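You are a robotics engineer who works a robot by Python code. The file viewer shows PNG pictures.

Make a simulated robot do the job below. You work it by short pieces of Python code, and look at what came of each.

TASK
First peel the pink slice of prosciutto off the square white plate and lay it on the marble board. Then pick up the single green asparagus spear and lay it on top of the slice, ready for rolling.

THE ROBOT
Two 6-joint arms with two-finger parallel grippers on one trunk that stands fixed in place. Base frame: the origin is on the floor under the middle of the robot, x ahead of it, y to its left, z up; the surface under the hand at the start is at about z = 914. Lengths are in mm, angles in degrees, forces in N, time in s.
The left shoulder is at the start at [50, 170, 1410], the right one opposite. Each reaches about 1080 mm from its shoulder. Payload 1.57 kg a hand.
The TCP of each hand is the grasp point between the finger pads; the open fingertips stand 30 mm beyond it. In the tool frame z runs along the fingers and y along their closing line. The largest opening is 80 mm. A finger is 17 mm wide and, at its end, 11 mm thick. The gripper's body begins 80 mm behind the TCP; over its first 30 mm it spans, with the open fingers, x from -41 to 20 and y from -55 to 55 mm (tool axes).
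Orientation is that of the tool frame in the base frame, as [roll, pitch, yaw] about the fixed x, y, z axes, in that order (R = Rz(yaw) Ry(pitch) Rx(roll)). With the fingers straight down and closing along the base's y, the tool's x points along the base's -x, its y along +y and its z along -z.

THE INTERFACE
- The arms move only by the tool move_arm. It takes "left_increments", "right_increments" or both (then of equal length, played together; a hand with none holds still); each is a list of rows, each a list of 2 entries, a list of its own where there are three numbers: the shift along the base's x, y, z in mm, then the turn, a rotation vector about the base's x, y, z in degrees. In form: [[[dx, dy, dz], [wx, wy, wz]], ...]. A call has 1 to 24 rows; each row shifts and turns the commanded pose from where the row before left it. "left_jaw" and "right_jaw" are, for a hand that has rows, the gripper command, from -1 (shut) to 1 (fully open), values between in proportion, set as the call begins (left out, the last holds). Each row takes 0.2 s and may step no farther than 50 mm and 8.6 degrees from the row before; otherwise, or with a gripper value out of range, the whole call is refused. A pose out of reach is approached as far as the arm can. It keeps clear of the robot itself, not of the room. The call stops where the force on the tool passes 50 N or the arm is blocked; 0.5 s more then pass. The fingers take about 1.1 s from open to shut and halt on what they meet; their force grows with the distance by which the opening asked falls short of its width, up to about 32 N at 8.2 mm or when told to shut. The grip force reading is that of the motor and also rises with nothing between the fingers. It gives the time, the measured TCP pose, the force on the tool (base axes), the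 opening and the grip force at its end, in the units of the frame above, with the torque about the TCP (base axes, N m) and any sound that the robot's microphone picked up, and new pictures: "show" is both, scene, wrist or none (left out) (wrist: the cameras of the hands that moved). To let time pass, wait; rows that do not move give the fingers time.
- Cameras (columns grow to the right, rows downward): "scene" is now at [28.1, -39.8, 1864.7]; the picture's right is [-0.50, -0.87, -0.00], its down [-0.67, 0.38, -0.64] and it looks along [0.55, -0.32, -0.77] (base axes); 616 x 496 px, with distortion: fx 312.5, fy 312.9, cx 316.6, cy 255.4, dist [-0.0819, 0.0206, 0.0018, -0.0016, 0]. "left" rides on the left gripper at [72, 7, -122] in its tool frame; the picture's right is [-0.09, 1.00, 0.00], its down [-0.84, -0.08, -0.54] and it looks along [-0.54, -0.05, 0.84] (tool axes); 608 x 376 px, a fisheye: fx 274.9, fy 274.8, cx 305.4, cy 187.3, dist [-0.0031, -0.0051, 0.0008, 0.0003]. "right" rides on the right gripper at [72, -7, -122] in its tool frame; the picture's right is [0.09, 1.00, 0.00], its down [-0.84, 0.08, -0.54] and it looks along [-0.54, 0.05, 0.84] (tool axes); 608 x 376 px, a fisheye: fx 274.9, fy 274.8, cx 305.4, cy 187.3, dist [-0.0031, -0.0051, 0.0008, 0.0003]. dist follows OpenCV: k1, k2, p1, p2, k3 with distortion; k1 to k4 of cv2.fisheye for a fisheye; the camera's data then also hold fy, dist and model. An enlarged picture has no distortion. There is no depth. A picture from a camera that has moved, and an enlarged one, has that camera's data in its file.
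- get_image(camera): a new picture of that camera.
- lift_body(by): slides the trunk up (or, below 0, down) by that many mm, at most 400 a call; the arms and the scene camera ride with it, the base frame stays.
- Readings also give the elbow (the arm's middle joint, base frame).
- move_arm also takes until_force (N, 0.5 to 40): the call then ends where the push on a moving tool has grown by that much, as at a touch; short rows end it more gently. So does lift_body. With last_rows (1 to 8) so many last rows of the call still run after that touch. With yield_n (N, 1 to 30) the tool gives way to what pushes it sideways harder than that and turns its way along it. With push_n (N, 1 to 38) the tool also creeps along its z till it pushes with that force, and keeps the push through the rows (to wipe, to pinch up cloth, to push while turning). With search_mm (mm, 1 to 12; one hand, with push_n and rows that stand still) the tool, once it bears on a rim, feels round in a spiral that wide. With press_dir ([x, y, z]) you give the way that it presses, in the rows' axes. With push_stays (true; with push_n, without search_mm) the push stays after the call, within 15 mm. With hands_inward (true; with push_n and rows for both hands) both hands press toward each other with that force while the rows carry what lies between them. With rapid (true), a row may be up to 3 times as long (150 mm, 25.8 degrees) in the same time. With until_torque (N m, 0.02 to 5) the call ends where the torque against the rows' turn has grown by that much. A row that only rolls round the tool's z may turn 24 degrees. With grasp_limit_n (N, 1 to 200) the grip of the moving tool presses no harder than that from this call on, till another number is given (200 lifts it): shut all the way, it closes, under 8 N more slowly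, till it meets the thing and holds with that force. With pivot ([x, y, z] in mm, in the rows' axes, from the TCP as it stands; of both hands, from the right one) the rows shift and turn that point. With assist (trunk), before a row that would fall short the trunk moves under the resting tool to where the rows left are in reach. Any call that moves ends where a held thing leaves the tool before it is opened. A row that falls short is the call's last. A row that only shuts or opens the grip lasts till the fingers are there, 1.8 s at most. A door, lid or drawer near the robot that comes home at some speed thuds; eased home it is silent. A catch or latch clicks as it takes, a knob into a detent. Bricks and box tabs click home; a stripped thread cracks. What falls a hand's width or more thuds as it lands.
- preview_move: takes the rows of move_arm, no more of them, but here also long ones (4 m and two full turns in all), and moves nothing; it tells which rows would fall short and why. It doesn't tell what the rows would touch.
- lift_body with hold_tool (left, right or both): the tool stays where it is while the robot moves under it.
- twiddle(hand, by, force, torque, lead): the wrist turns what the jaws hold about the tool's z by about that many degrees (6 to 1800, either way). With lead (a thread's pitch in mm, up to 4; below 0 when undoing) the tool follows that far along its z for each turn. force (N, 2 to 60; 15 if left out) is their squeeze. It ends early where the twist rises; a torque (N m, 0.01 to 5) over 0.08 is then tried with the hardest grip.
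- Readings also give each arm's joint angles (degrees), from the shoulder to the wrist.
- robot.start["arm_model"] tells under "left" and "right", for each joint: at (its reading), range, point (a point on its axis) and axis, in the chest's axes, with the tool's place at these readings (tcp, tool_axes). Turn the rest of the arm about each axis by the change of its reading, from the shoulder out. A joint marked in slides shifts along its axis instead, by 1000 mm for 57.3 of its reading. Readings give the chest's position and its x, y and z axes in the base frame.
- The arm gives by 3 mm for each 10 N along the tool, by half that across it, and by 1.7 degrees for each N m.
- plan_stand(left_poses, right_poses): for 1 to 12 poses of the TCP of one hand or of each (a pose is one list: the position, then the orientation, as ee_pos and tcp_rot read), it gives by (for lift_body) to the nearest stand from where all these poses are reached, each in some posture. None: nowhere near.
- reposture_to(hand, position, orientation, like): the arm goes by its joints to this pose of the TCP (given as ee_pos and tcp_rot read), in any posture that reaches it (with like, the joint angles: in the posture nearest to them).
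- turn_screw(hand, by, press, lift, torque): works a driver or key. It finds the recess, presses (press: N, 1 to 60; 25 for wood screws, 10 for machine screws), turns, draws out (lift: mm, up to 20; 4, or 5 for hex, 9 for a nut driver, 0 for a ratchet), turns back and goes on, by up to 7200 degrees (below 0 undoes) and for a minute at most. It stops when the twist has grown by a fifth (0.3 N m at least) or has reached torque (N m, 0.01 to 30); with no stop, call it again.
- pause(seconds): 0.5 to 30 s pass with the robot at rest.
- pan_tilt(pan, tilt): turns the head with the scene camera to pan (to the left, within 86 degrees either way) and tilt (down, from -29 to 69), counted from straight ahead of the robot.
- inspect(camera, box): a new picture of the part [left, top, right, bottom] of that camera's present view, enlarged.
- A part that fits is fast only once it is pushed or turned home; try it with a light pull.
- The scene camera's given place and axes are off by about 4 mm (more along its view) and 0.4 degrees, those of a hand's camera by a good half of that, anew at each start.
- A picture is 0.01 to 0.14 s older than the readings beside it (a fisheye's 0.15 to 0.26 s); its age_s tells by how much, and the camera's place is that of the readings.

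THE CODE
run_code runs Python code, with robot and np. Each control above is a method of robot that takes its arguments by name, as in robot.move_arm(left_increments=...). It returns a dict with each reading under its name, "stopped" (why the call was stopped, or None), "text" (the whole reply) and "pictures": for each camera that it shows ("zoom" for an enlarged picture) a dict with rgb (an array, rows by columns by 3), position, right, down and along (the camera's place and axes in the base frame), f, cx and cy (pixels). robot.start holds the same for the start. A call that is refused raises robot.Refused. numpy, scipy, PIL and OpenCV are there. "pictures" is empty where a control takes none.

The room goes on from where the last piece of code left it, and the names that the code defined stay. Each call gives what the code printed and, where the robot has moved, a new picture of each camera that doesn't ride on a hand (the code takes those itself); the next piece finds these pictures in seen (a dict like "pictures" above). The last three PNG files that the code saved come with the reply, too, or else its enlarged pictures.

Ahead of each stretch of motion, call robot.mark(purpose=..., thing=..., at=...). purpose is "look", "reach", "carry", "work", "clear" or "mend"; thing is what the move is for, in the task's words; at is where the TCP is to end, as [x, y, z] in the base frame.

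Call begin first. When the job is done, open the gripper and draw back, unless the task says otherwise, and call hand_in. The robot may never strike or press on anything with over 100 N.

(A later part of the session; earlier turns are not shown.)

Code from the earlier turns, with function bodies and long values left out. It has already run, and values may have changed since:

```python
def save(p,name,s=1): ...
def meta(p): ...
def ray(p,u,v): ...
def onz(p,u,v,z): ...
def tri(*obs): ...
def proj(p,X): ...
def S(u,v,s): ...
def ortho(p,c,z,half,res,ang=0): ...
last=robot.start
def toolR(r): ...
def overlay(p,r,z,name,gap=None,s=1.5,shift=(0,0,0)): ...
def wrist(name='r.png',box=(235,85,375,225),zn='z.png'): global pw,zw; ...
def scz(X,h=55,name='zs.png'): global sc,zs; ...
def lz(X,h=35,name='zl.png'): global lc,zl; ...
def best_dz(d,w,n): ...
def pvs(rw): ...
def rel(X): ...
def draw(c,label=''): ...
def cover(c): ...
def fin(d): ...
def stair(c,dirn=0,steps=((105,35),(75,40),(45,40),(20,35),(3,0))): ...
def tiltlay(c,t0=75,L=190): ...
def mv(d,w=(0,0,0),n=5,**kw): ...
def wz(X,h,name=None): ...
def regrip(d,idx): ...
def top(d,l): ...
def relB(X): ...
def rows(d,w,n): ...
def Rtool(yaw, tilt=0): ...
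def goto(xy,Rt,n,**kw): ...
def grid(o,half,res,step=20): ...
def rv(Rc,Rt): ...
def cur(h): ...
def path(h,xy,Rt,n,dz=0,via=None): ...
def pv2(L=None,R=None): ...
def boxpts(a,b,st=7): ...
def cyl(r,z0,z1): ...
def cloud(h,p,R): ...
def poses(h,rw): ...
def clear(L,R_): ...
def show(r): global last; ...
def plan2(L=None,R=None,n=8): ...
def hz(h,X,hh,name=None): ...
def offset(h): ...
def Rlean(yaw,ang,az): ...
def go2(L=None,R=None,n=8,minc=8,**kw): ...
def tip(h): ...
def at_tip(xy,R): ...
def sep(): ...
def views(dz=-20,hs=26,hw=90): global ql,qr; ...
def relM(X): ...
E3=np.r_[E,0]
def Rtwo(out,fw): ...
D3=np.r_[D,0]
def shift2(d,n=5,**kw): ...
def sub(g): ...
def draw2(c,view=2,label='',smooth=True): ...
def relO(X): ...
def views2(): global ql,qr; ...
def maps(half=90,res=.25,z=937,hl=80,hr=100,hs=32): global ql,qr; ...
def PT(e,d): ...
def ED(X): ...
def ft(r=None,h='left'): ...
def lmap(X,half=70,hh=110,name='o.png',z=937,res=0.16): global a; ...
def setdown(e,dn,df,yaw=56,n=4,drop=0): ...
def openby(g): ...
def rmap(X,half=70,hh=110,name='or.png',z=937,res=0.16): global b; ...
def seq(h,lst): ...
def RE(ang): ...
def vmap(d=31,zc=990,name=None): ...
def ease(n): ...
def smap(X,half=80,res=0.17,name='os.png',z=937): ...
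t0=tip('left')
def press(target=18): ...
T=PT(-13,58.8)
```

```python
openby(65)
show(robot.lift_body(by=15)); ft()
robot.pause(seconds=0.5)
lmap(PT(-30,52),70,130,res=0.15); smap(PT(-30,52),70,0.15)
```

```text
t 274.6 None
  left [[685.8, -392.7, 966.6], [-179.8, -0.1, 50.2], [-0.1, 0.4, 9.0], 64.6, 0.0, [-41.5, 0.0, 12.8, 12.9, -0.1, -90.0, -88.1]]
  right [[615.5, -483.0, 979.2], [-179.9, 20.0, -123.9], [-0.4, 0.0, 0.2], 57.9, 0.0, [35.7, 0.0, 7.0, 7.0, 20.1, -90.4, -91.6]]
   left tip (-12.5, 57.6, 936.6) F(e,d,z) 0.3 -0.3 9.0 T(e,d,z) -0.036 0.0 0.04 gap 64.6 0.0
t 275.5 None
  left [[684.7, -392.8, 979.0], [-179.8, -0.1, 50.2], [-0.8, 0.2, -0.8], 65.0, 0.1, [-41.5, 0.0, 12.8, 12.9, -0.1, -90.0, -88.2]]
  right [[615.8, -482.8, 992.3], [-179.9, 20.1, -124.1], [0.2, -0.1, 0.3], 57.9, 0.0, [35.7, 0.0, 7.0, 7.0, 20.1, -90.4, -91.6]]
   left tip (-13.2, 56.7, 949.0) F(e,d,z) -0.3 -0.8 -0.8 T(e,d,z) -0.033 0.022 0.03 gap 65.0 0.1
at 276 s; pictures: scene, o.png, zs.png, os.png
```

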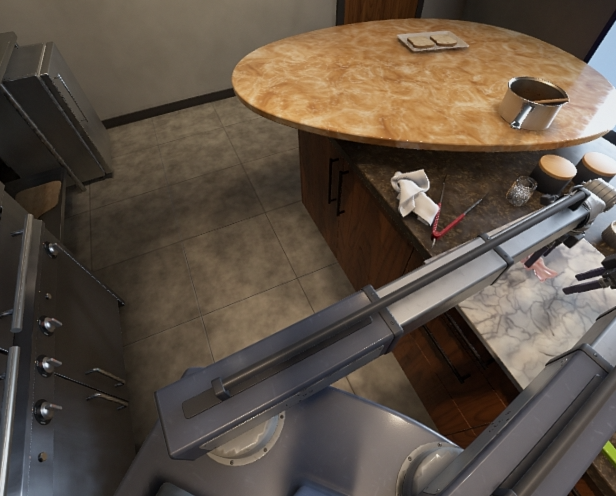

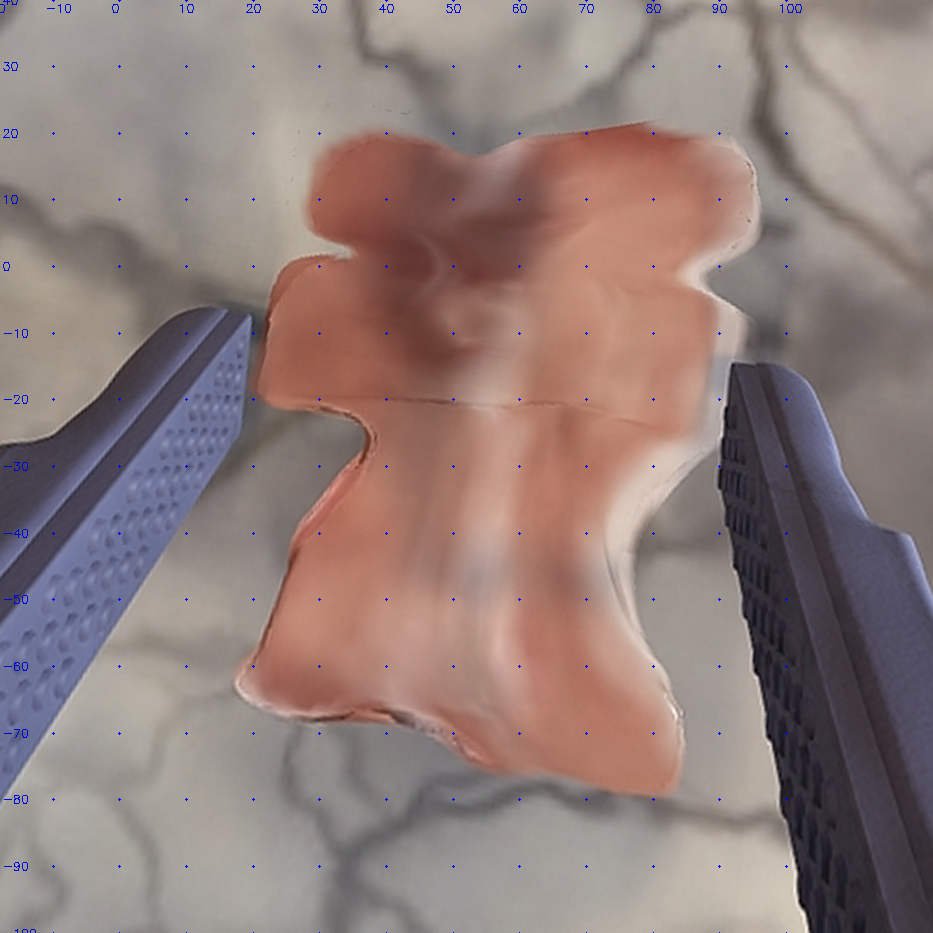

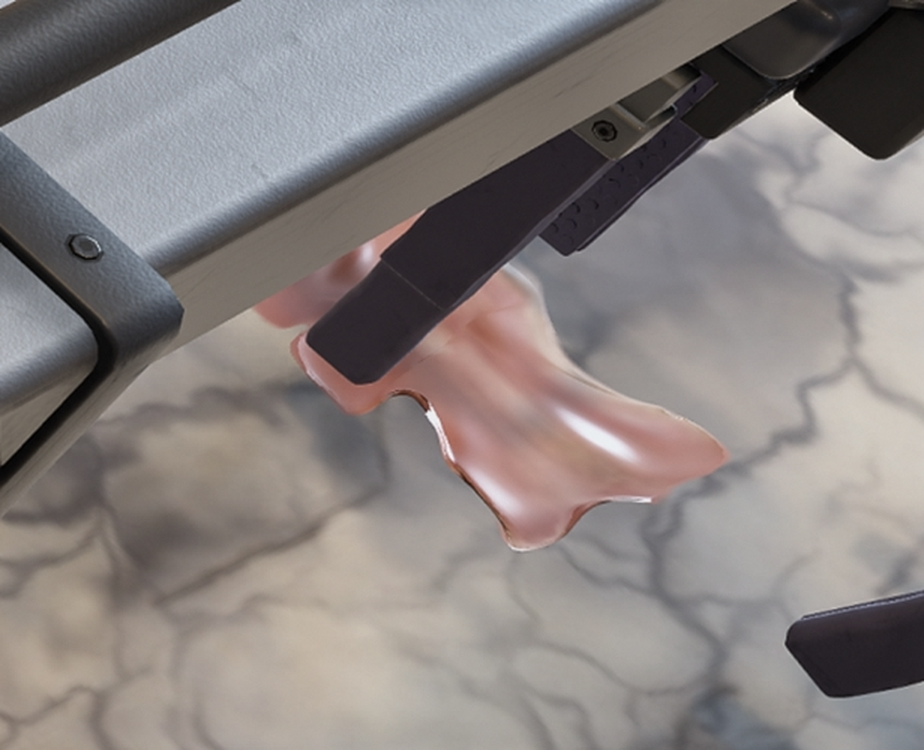

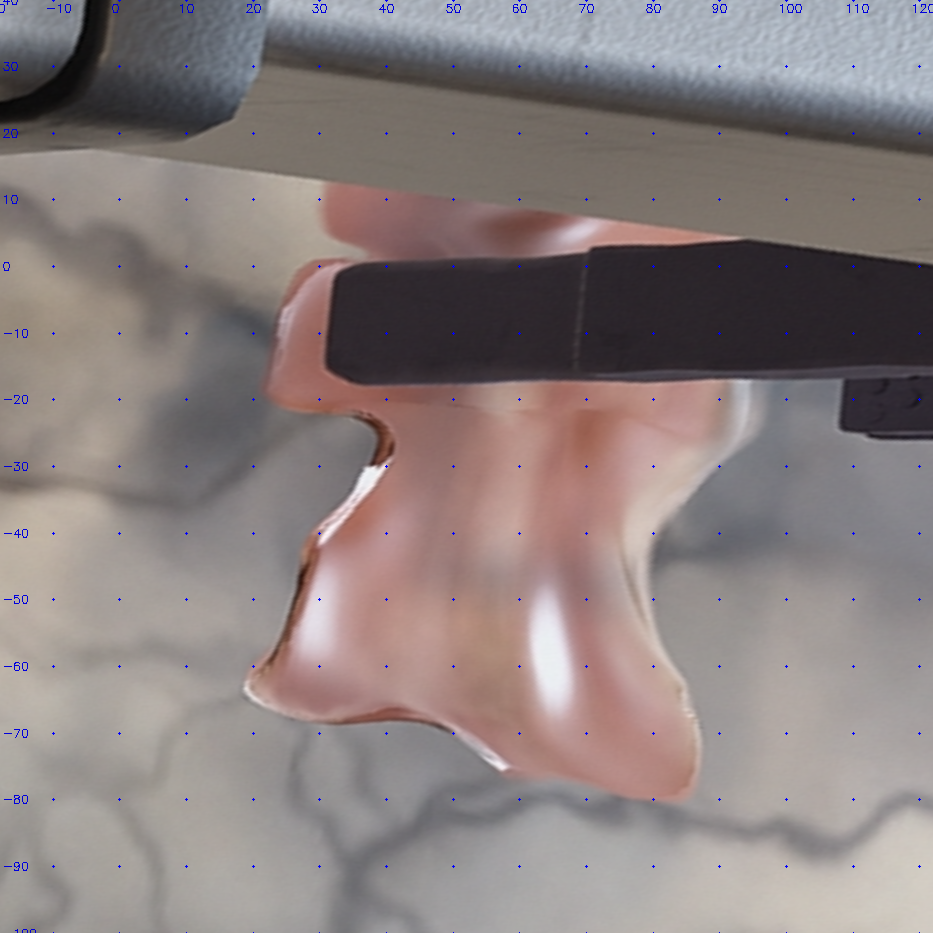

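```python
TL=PT(16.5,64); TR=PT(-60.5,52.5)
robot.mark(purpose='mend',thing='pink slice of prosciutto',at=[float(TL[0]),float(TL[1]),965.5])
go2(L=at_tip(TL,Rlean(52,1.2,52)),R=at_tip(TR,Rlean(230,7,230)),n=10,left_jaw=52/40-1,right_jaw=50/40-1)
show(robot.pause(seconds=1.0))
ft(); ft(h='right')
lmap(PT(-10,60),55,100,res=0.12); rmap(PT(-45,52),55,100,res=0.12)
```

```text
ok clear [56, 52, 46, 40, 35, 29, 23, 16, 12, 11]
t 278.4 None
  left [[708.2, -371.9, 980.0], [-180.0, 0.9, 51.9], [-0.1, 0.1, -0.5], 53.3, 0.0, [-39.1, 0.0, 12.9, 13.0, 1.0, -89.9, -88.9]]
  right [[652.2, -434.5, 981.4], [-179.9, 6.9, -129.9], [0.0, -0.1, -0.1], 49.4, 0.0, [25.8, 0.0, 7.1, 7.1, 6.6, -88.1, -75.9]]
t 279.4 None
  left [[708.0, -372.0, 980.0], [-180.0, 0.9, 51.9], [-0.8, -0.2, 1.2], 53.3, 0.1, [-39.2, 0.0, 12.9, 13.0, 1.0, -89.9, -88.9]]
  right [[652.0, -434.5, 981.4], [-179.9, 6.9, -129.9], [-0.4, 0.2, 0.6], 49.4, 0.0, [25.8, 0.0, 7.1, 7.1, 6.6, -88.1, -75.9]]
   left tip (16.5, 64.5, 950.0) F(e,d,z) -0.6 -0.6 1.2 T(e,d,z) 0.014 0.003 -0.01 gap 53.3 0.1
   right tip (-62.6, 53.5, 951.6) F(e,d,z) -0.1 -0.4 0.6 T(e,d,z) -0.067 0.009 0.02 gap 49.4 0.0
at 279 s; pictures: scene, o.png, or.png
```

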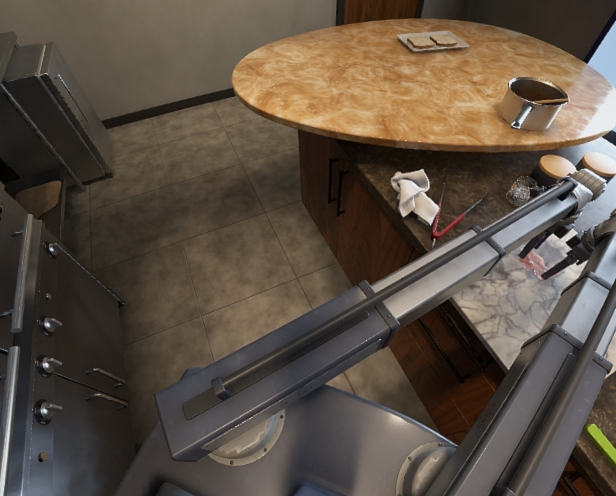

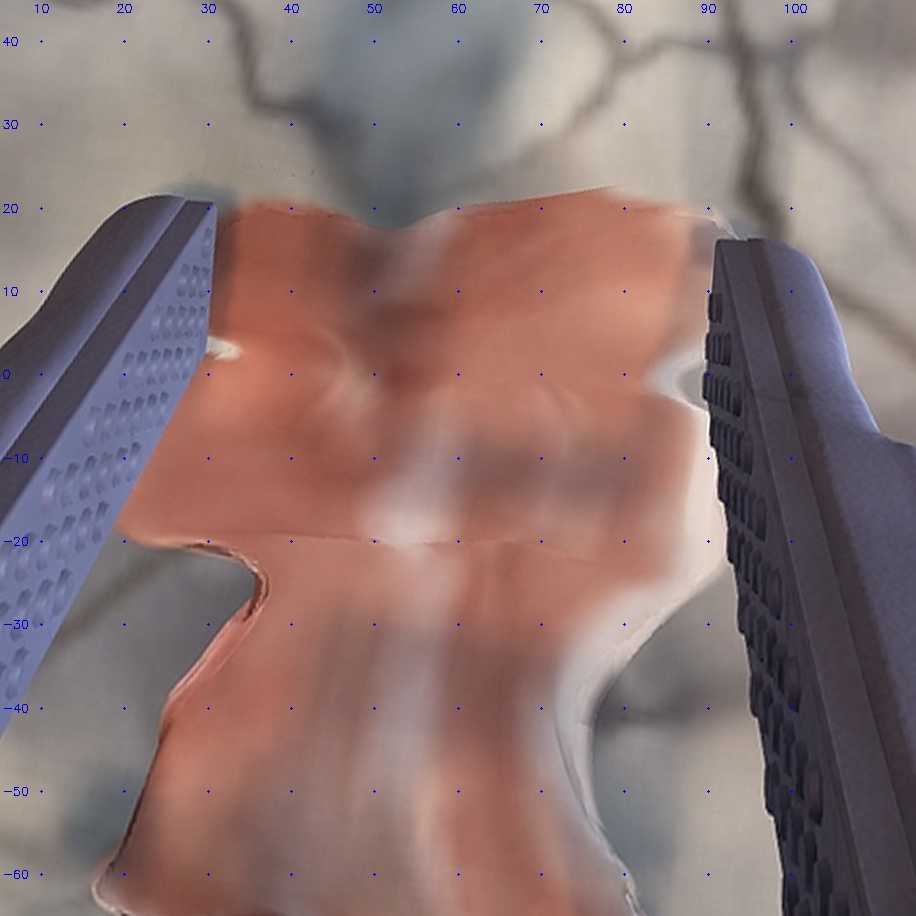

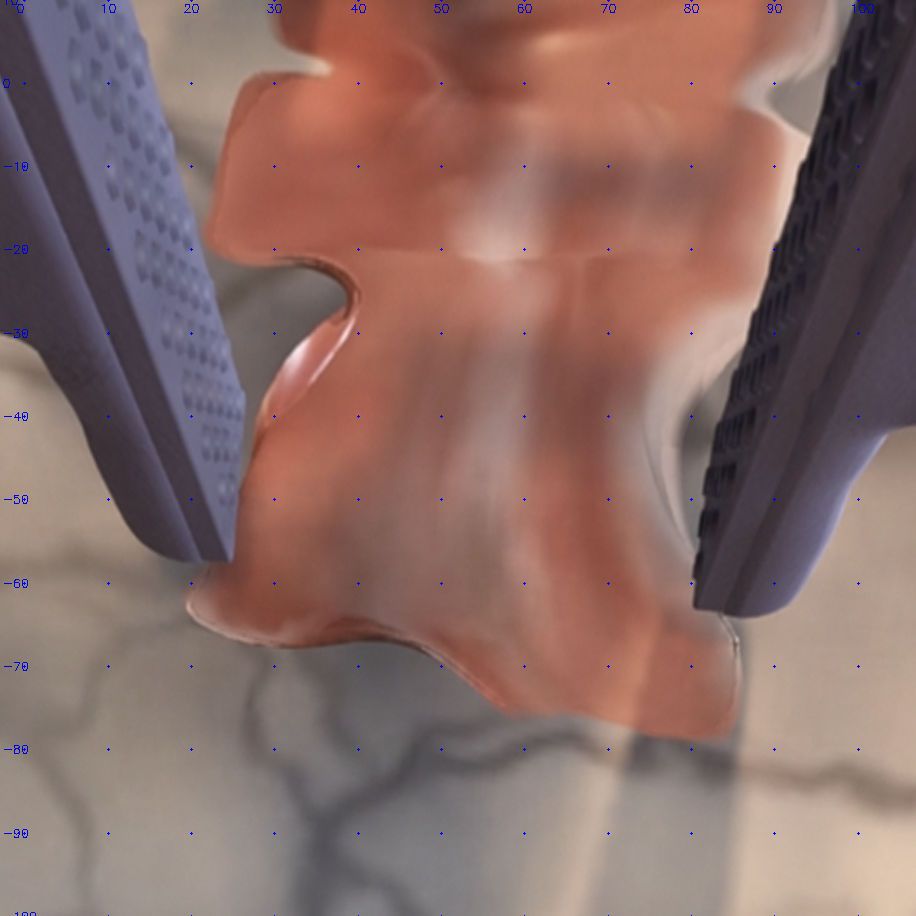

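```python
show(robot.lift_body(by=-18,until_force=14)); ft(); ft(h='right')
fz=[last[h+'_wrist_force'][2] for h in ('left','right')]
if max(fz)<13: show(robot.lift_body(by=-1.0)); ft(); ft(h='right')
```

```text
t 281.1 the force on the tool changed by as much as was asked; the commanded pose is now the measured one
  left [[708.4, -372.1, 965.6], [179.8, 1.0, 51.9], [0.7, 0.5, 6.3], 51.2, 0.8, [-39.2, 0.0, 12.8, 13.0, 0.9, -89.8, -88.9]]
  right [[651.1, -434.6, 967.7], [-179.8, 7.0, -129.9], [0.1, 0.2, -0.4], 49.4, 0.0, [25.9, 0.0, 7.1, 7.1, 6.7, -88.1, -76.0]]
   left tip (16.6, 65.0, 935.6) F(e,d,z) 0.8 0.3 6.3 T(e,d,z) 0.028 0.041 -0.01 gap 51.2 0.8
   right tip (-63.1, 52.8, 937.9) F(e,d,z) 0.2 -0.0 -0.4 T(e,d,z) 0.014 0.039 0.04 gap 49.4 0.0
t 281.7 None
  left [[708.2, -372.0, 965.6], [179.8, 1.0, 51.9], [-0.3, 0.7, 3.7], 52.0, 0.0, [-39.2, 0.0, 12.8, 13.0, 0.9, -89.8, -88.9]]
  right [[650.9, -434.6, 967.7], [-179.9, 6.9, -129.9], [0.0, 0.5, 0.7], 49.4, 0.0, [25.9, 0.0, 7.1, 7.1, 6.6, -88.1, -76.0]]
   left tip (16.6, 64.8, 935.6) F(e,d,z) 0.4 -0.6 3.7 T(e,d,z) 0.042 0.008 0.0 gap 52.0 0.0
   right tip (-63.3, 52.6, 937.9) F(e,d,z) 0.4 -0.3 0.7 T(e,d,z) 0.036 -0.036 -0.01 gap 49.4 0.0
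at 282 s; pictures: scene
```

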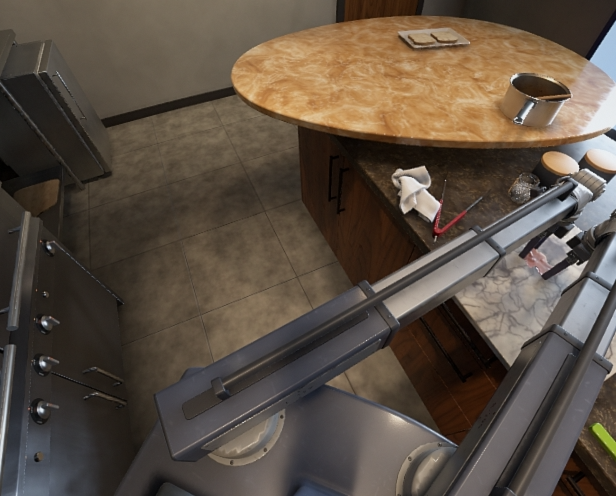

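```python
show(robot.lift_body(by=-1.5)); ft(); ft(h='right')
b0=hz('right',PT(-40,55),90,'b0.png')
```

```text
t 282.6 None
  left [[708.1, -372.0, 965.4], [179.9, 0.7, 51.9], [4.2, -3.4, 37.5], 51.7, 0.1, [-39.2, 0.0, 12.9, 13.0, 0.8, -89.9, -88.9]]
  right [[649.8, -433.2, 967.2], [-179.7, 6.9, -130.0], [-0.1, -1.0, -0.1], 49.4, 0.0, [25.8, 0.0, 7.1, 7.1, 6.6, -88.1, -75.9]]
   left tip (16.7, 64.6, 935.4) F(e,d,z) -0.5 5.4 37.5 T(e,d,z) 0.178 0.085 0.0 gap 51.7 0.1
   right tip (-62.7, 51.0, 937.4) F(e,d,z) -0.9 0.5 -0.1 T(e,d,z) 0.033 -0.022 0.0 gap 49.4 0.0
at 283 s; pictures: scene, b0.png
```

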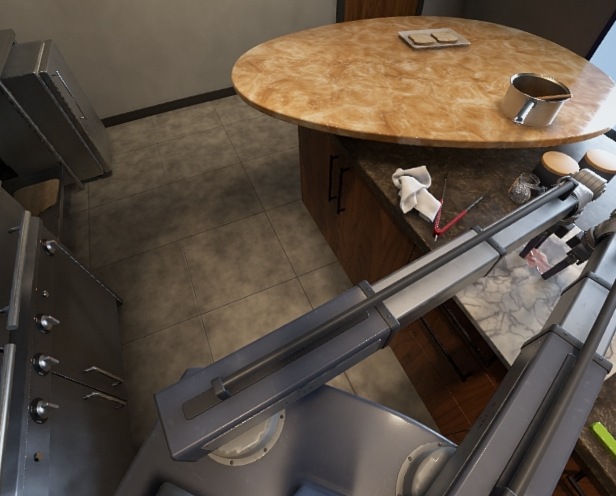

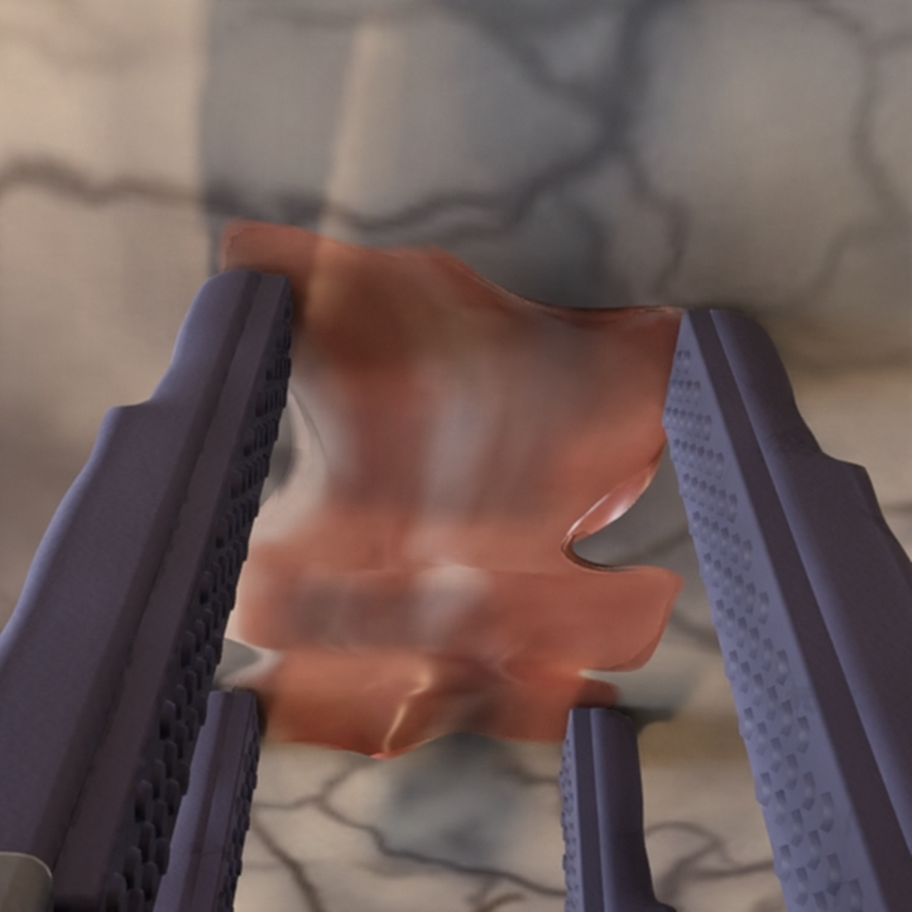

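```python
tl=tip('left'); tr=tip('right')
go2(L=at_tip(tl,Rlean(52,4.5,52)),R=at_tip(tr-1.5*E3+1.0*D3,Rlean(230,3,230)),n=4); ft(); ft(h='right')
b0=hz('right',PT(-40,55),90,'b0.png')
```

```text
ok clear [12, 12, 12, 13]
t 283.9 None
  left [[707.4, -369.1, 966.9], [-179.9, 4.6, 51.9], [0.0, 0.0, -0.1], 52.0, 0.1, [-38.1, 0.0, 12.9, 13.0, 4.6, -90.1, -90.0]]
  right [[649.3, -430.4, 965.7], [180.0, 3.1, -130.2], [2.2, 0.0, 42.6], 49.4, 0.0, [24.6, 0.0, 7.3, 7.3, 3.0, -89.3, -74.5]]
   left tip (16.7, 62.2, 937.0) F(e,d,z) 0.0 0.0 -0.1 T(e,d,z) 0.047 -0.02 -0.01 gap 52.0 0.1
   right tip (-62.6, 48.7, 935.7) F(e,d,z) 1.2 1.8 42.6 T(e,d,z) -0.034 -0.122 -0.04 gap 49.4 0.0
at 284 s; pictures: scene, b0.png
```

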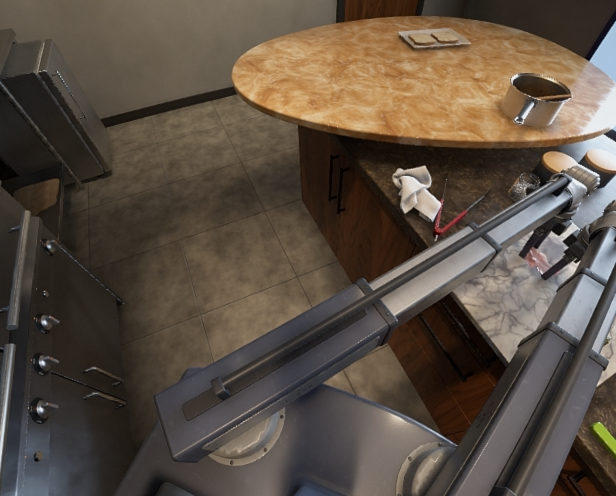

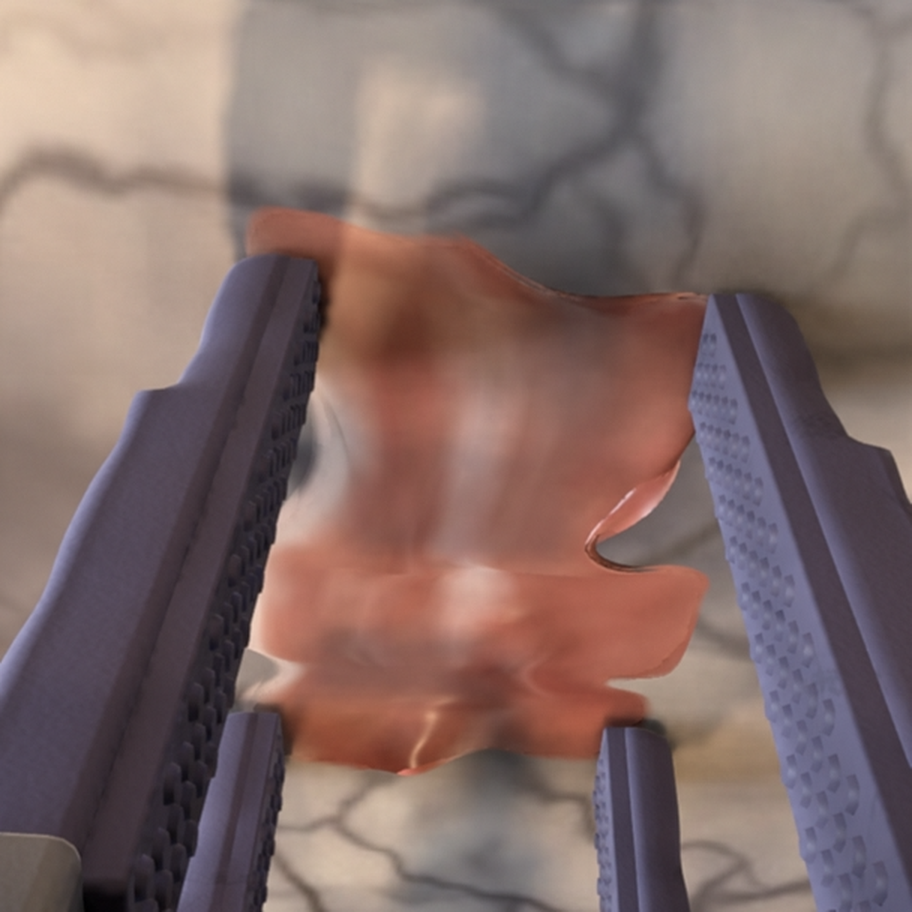

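```python
tl=tip('left'); tr=tip('right')
go2(L=at_tip(tl+1.0*D3,Rlean(52,2.5,52)),R=at_tip(tr,Rlean(230,4.7,230)),n=3); ft(); ft(h='right')
b0=hz('right',PT(-40,55),90,'b0.png')
```

```text
ok clear [11, 11, 11]
t 284.7 None
  left [[707.2, -370.5, 966.0], [179.9, 2.4, 51.8], [1.9, -0.3, 20.2], 52.3, 0.0, [-38.7, 0.0, 12.9, 13.0, 2.5, -89.9, -89.4]]
  right [[650.3, -432.2, 966.2], [179.9, 4.5, -129.8], [-0.6, 1.8, 19.4], 49.2, 0.1, [25.0, 0.0, 7.2, 7.2, 4.2, -89.1, -75.3]]
   left tip (16.5, 63.0, 936.0) F(e,d,z) 0.8 1.7 20.2 T(e,d,z) 0.148 0.166 -0.02 gap 52.3 0.0
   right tip (-62.8, 50.5, 936.3) F(e,d,z) 1.2 -1.5 19.4 T(e,d,z) -0.097 -0.055 -0.08 gap 49.2 0.1
at 285 s; pictures: scene, b0.png
```

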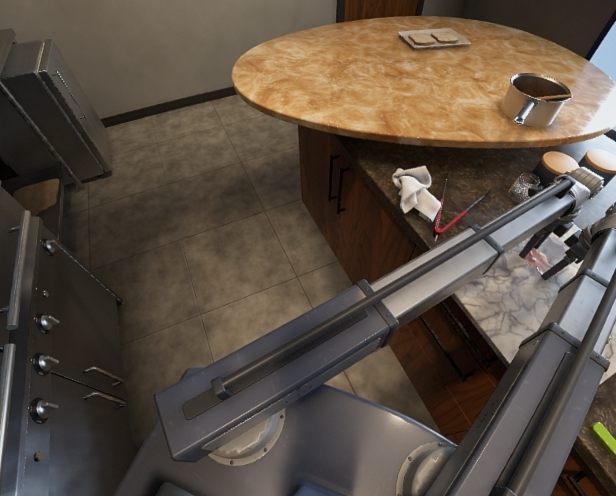

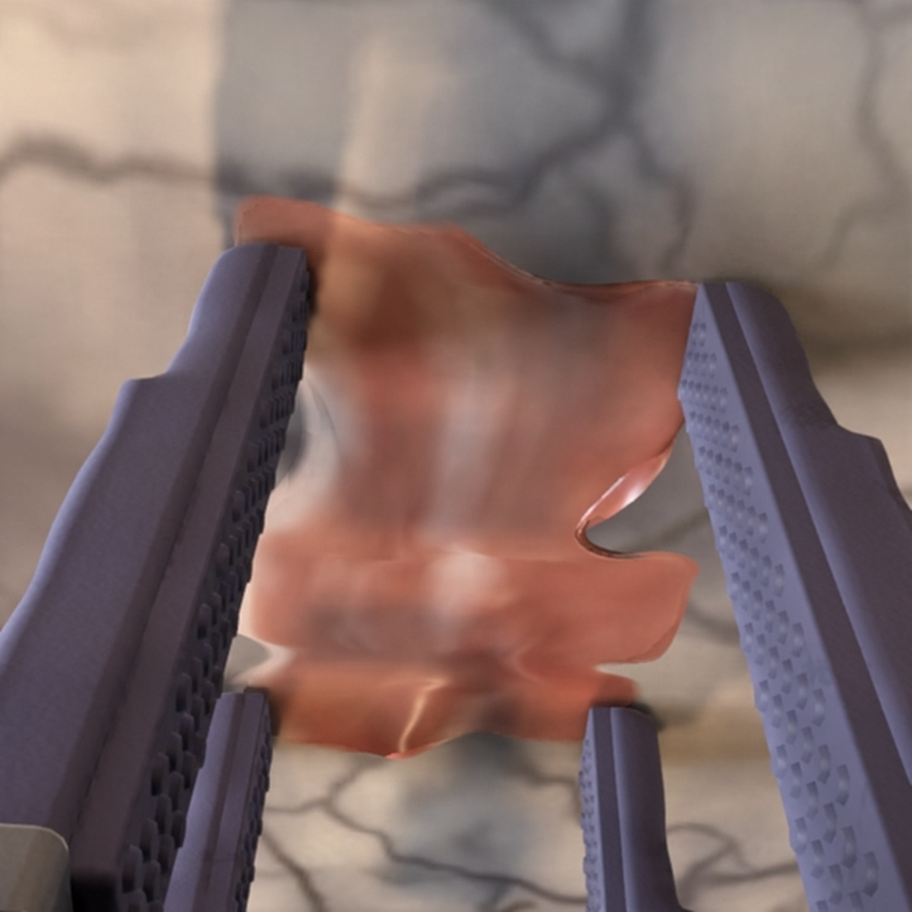

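```python
T=PT(40.5,62)
robot.mark(purpose='mend',thing='pink slice of prosciutto',at=[float(T[0]),float(T[1]),966])
go2(L=at_tip(T,Rlean(52,2.3,52)),n=6,left_jaw=56/40-1); ft(); ft(h='right')
lmap(PT(-15,57),80,130,res=0.17); rmap(PT(-15,57),80,120,res=0.17)
```

```text
ok clear [12, 16, 22, 28, 32, 34]
t 286.1 None
  left [[719.2, -352.1, 964.9], [179.9, 2.8, 52.3], [-1.0, -4.0, 18.0], 56.2, 0.1, [-37.1, 0.0, 12.8, 12.9, 2.9, -90.1, -90.5]]
  right [[650.1, -432.4, 966.2], [-180.0, 4.7, -129.8], [0.6, 3.6, 18.9], 49.2, 0.0, [25.1, 0.0, 7.2, 7.2, 4.5, -89.0, -75.4]]
   left tip (38.3, 62.6, 934.9) F(e,d,z) -3.9 1.4 18.0 T(e,d,z) 0.058 -0.003 0.04 gap 56.2 0.1
   right tip (-63.0, 50.6, 936.3) F(e,d,z) 3.3 -1.5 18.9 T(e,d,z) -0.034 -0.05 -0.02 gap 49.2 0.0
at 286 s; pictures: scene, o.png, or.png
```

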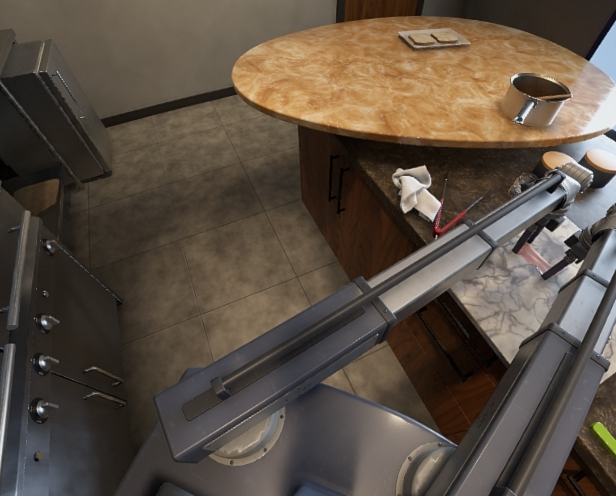

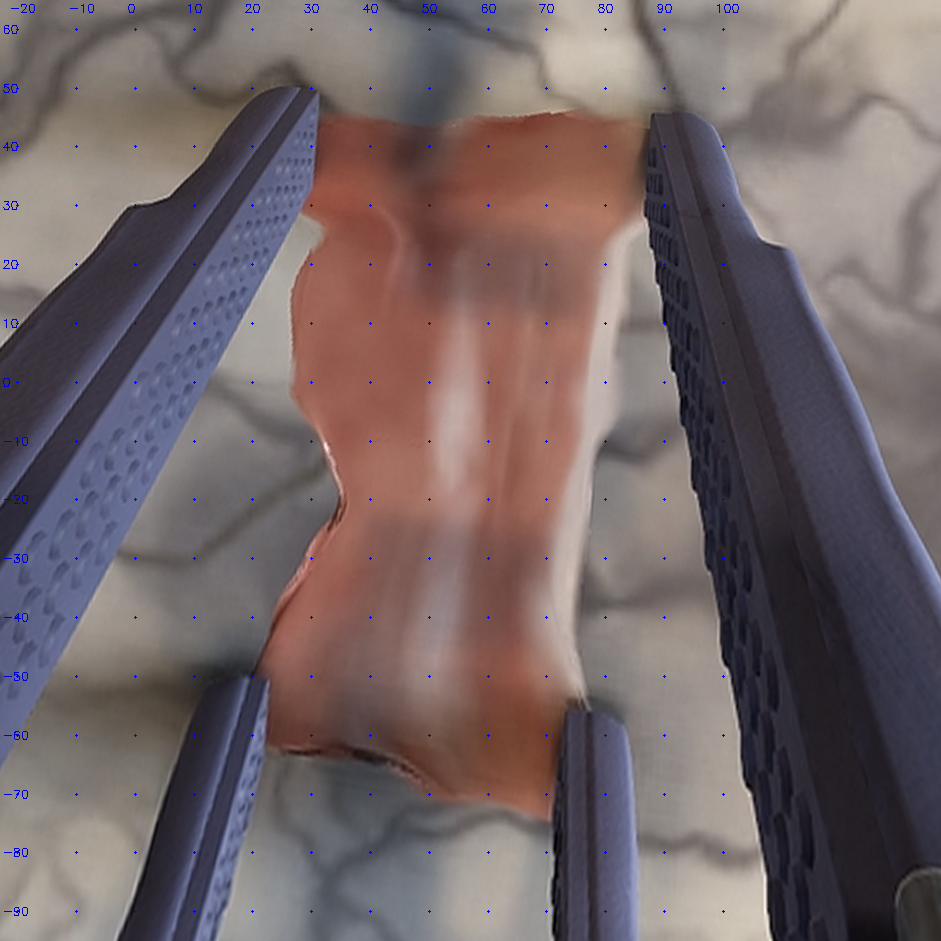

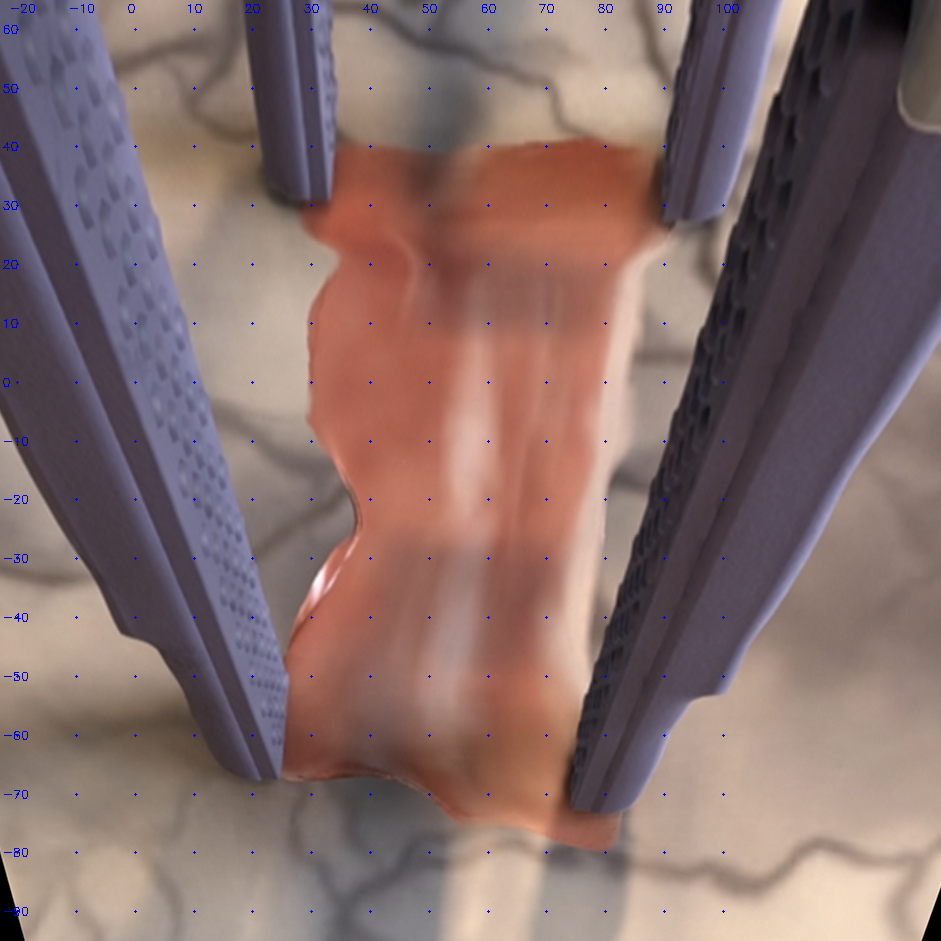

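```python
T=PT(53,61)
robot.mark(purpose='mend',thing='pink slice of prosciutto',at=[float(T[0]),float(T[1]),966])
go2(L=at_tip(T,Rlean(50,2.3,52)),R=at_tip(tip('right'),Rlean(236,4.7,236)),n=5,left_jaw=60/40-1,right_jaw=56/40-1); ft(); ft(h='right')
lmap(PT(-10,57),80,130,res=0.17); rmap(PT(-10,57),80,120,res=0.17)
```

```text
ok clear [34, 38, 41, 43, 44]
t 287.9 None
  left [[726.9, -339.5, 965.2], [-180.0, 2.4, 50.1], [-2.8, -4.1, 18.5], 59.4, 0.1, [-36.3, 0.0, 12.8, 12.9, 2.5, -90.2, -93.7]]
  right [[650.2, -432.9, 965.8], [180.0, 4.7, -124.2], [-0.5, 1.6, 17.3], 55.8, 0.1, [25.1, 0.0, 7.3, 7.3, 4.5, -89.4, -80.9]]
   left tip (53.3, 61.9, 935.2) F(e,d,z) -5.0 -0.0 18.5 T(e,d,z) 0.072 -0.036 0.0 gap 59.4 0.1
   right tip (-63.4, 50.7, 935.9) F(e,d,z) 1.0 -1.3 17.3 T(e,d,z) 0.075 -0.05 -0.13 gap 55.8 0.1
at 288 s; pictures: scene, o.png, or.png
```

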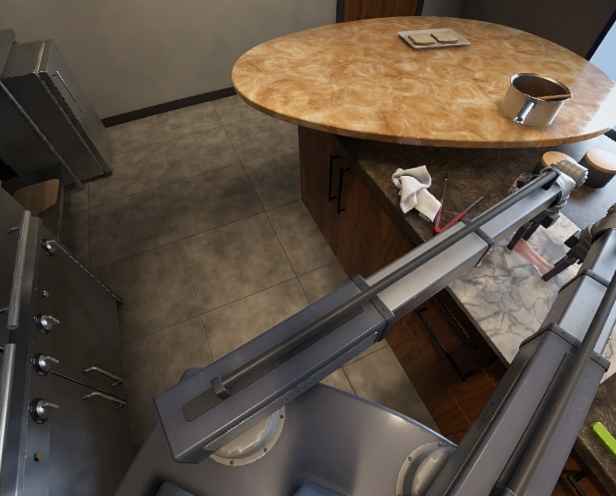

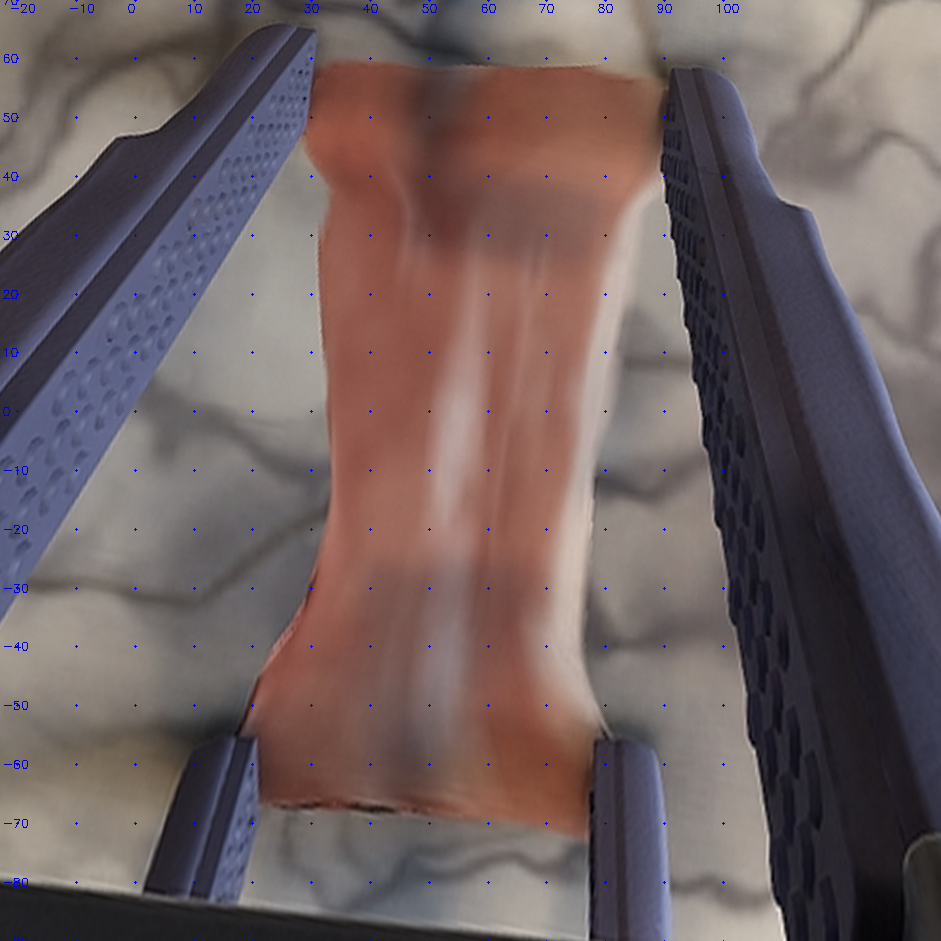

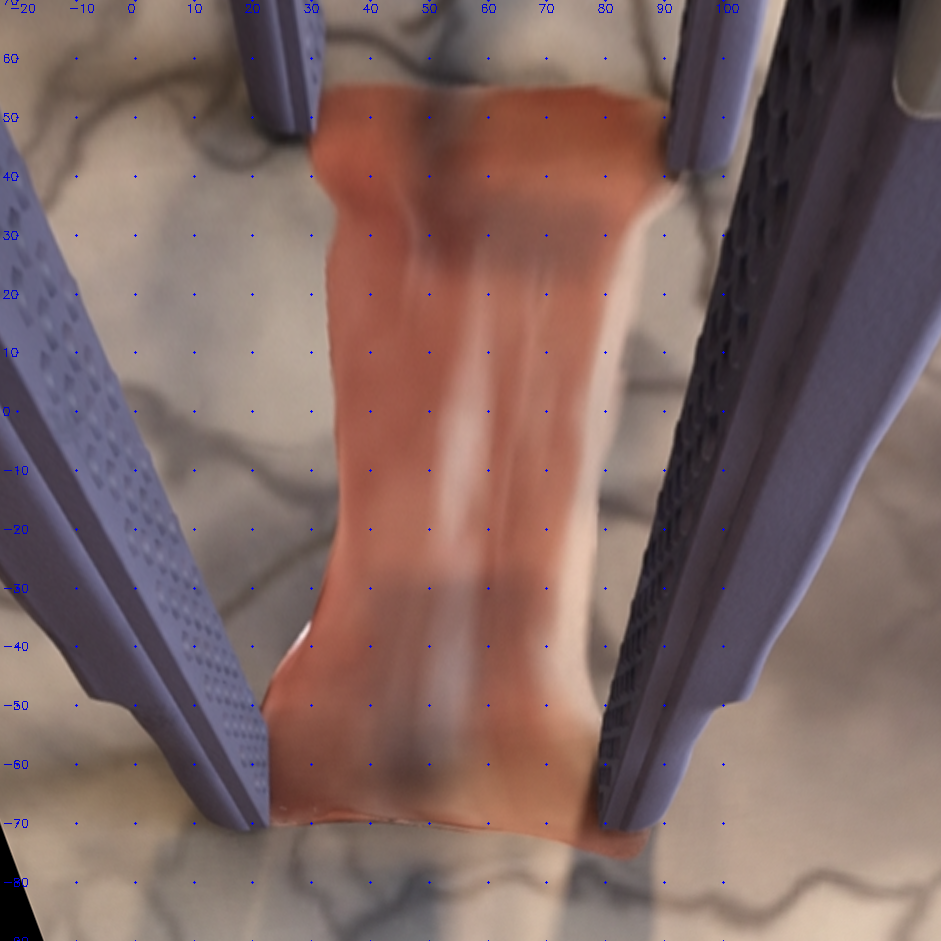

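```python
robot.mark(purpose='clear',thing='pink slice of prosciutto',at=[727,-340,1012])
show(robot.lift_body(by=50))
smap(PT(-8,57))
robot.mark(purpose='reach',thing='green asparagus spear',at=[425,-491,967.5])
go2(L=([560,0],Rtool(90)),R=([425,-491],Rtool(135)),n=16,left_jaw=0.0,right_jaw=34/40-1)
b=hz('right',np.array([427,-493,942.]),180,'b.png')
```

```text
t 288.9 None
  left [[730.5, -337.6, 1013.6], [-180.0, 2.2, 50.2], [0.7, 0.4, 0.3], 60.0, 0.1, [-36.2, 0.0, 12.8, 12.9, 2.2, -90.1, -93.8]]
  right [[652.2, -434.7, 1014.6], [180.0, 4.6, -124.0], [-1.0, 0.7, -0.2], 56.1, 0.2, [25.2, 0.0, 7.3, 7.3, 4.5, -89.3, -81.2]]
ok clear [54, 70, 90, 112, 136, 163, 191, 220, 233, 245, 258, 269, 281, 292, 299, 301]
t 292.8 None
  left [[558.5, 0.6, 1013.1], [179.9, -0.3, 89.6], [-0.2, -0.4, 0.4], 38.7, 0.0, [-18.5, 0.0, 3.9, 4.0, -0.3, -90.0, -71.8]]
  right [[425.7, -492.1, 1014.0], [179.9, -0.1, 135.1], [0.6, 0.1, 0.0], 34.0, 0.1, [40.5, 0.0, 2.7, 2.7, 0.1, -90.0, 4.5]]
at 293 s; pictures: scene, zs.png, os.png, b.png
```

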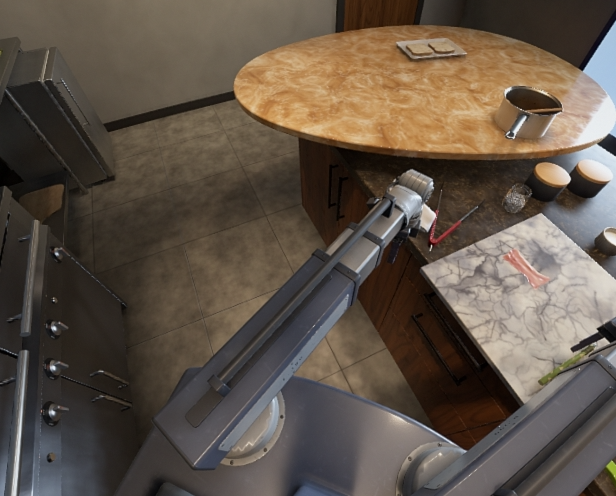

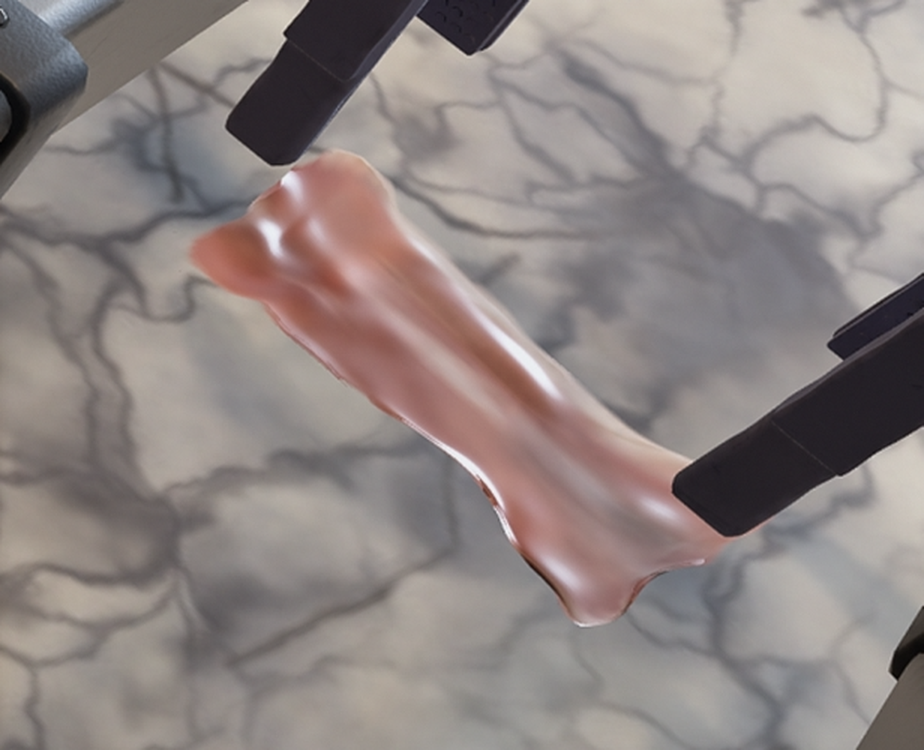

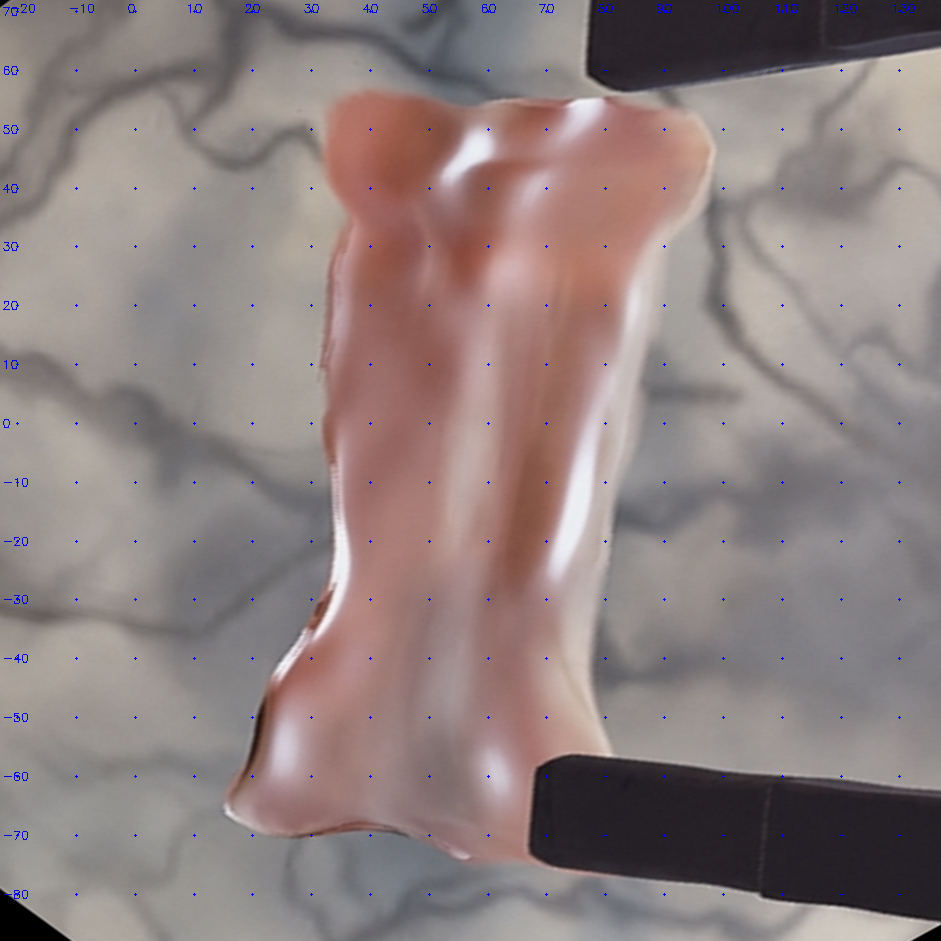

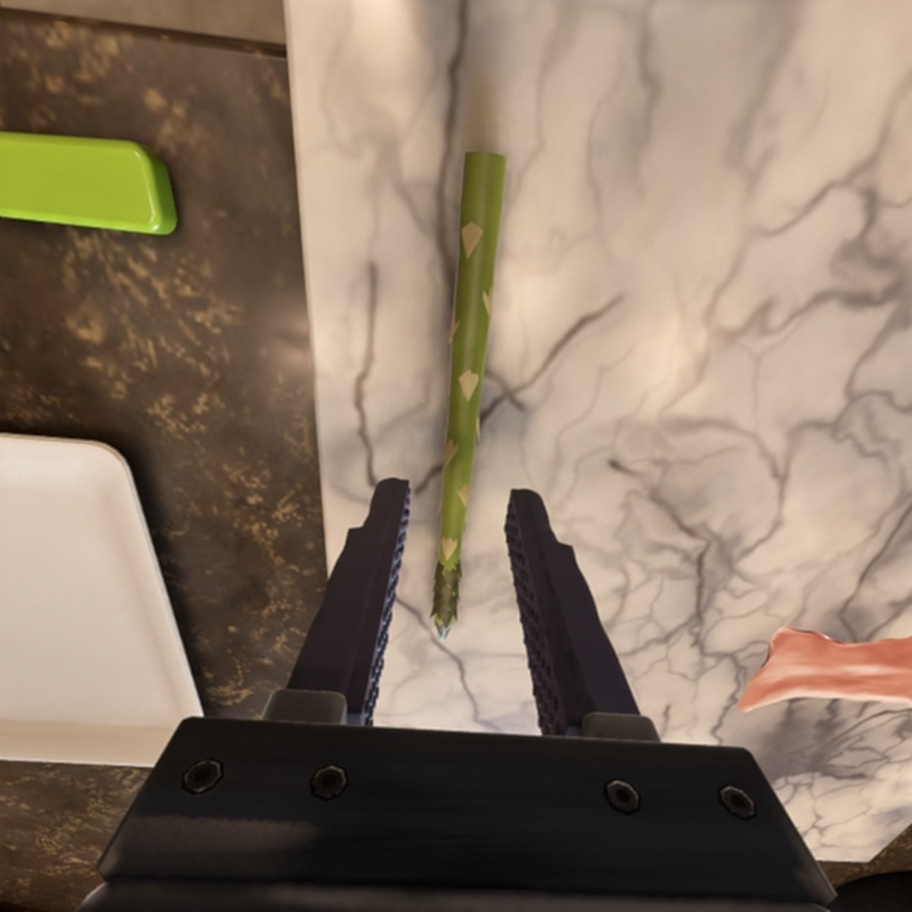

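```python
b=hz('right',np.array([427,-493,942.]),180,'b.png')
pts=[onz(b,*S(u,v,1.5),942) for u,v in [(486,156),(470,335),(463,420),(452,530),(442,636)]]
p,R=cur('right')
for q in pts: print(np.round(q,1),np.round(R.inv().apply(q-p),1))
print('width',np.linalg.norm(onz(b,*S(449,410,1.5),942)-onz(b,*S(480,413,1.5),942)))
smap(PT(-8,57),80,0.17)
o=ortho(zs,PT(-8,57),937,80,0.17,56).astype(int)
m=(o[...,0]-o[...,1]>22)
vv,uu=np.nonzero(m); n_=o.shape[0]
ee=-8-(vv-n_/2)*0.17; dd=57+(uu-n_/2)*0.17
print(m.sum()*0.17**2,ee.mean(),dd.mean(),np.degrees(np.arctan(np.polyfit(ee,dd,1)[0])))
```

```text
[ 355.9 -422.6  942. ] [98.4 -0.2 72.2]
[ 392.4 -458.5  942. ] [47.2  0.2 72.1]
[ 415.2 -480.5  942. ] [15.5  0.6 72. ]
[ 451.6 -517.   942. ] [-36.1   0.5  71.9]
[ 498.6 -563.6  942. ] [-102.2    0.7   71.8]
width 12.59591706731308
6592.725800000001 -8.4492582477797 56.10197460130982 5.82036743228687
at 293 s; pictures: b.png, zs.png, os.png
```

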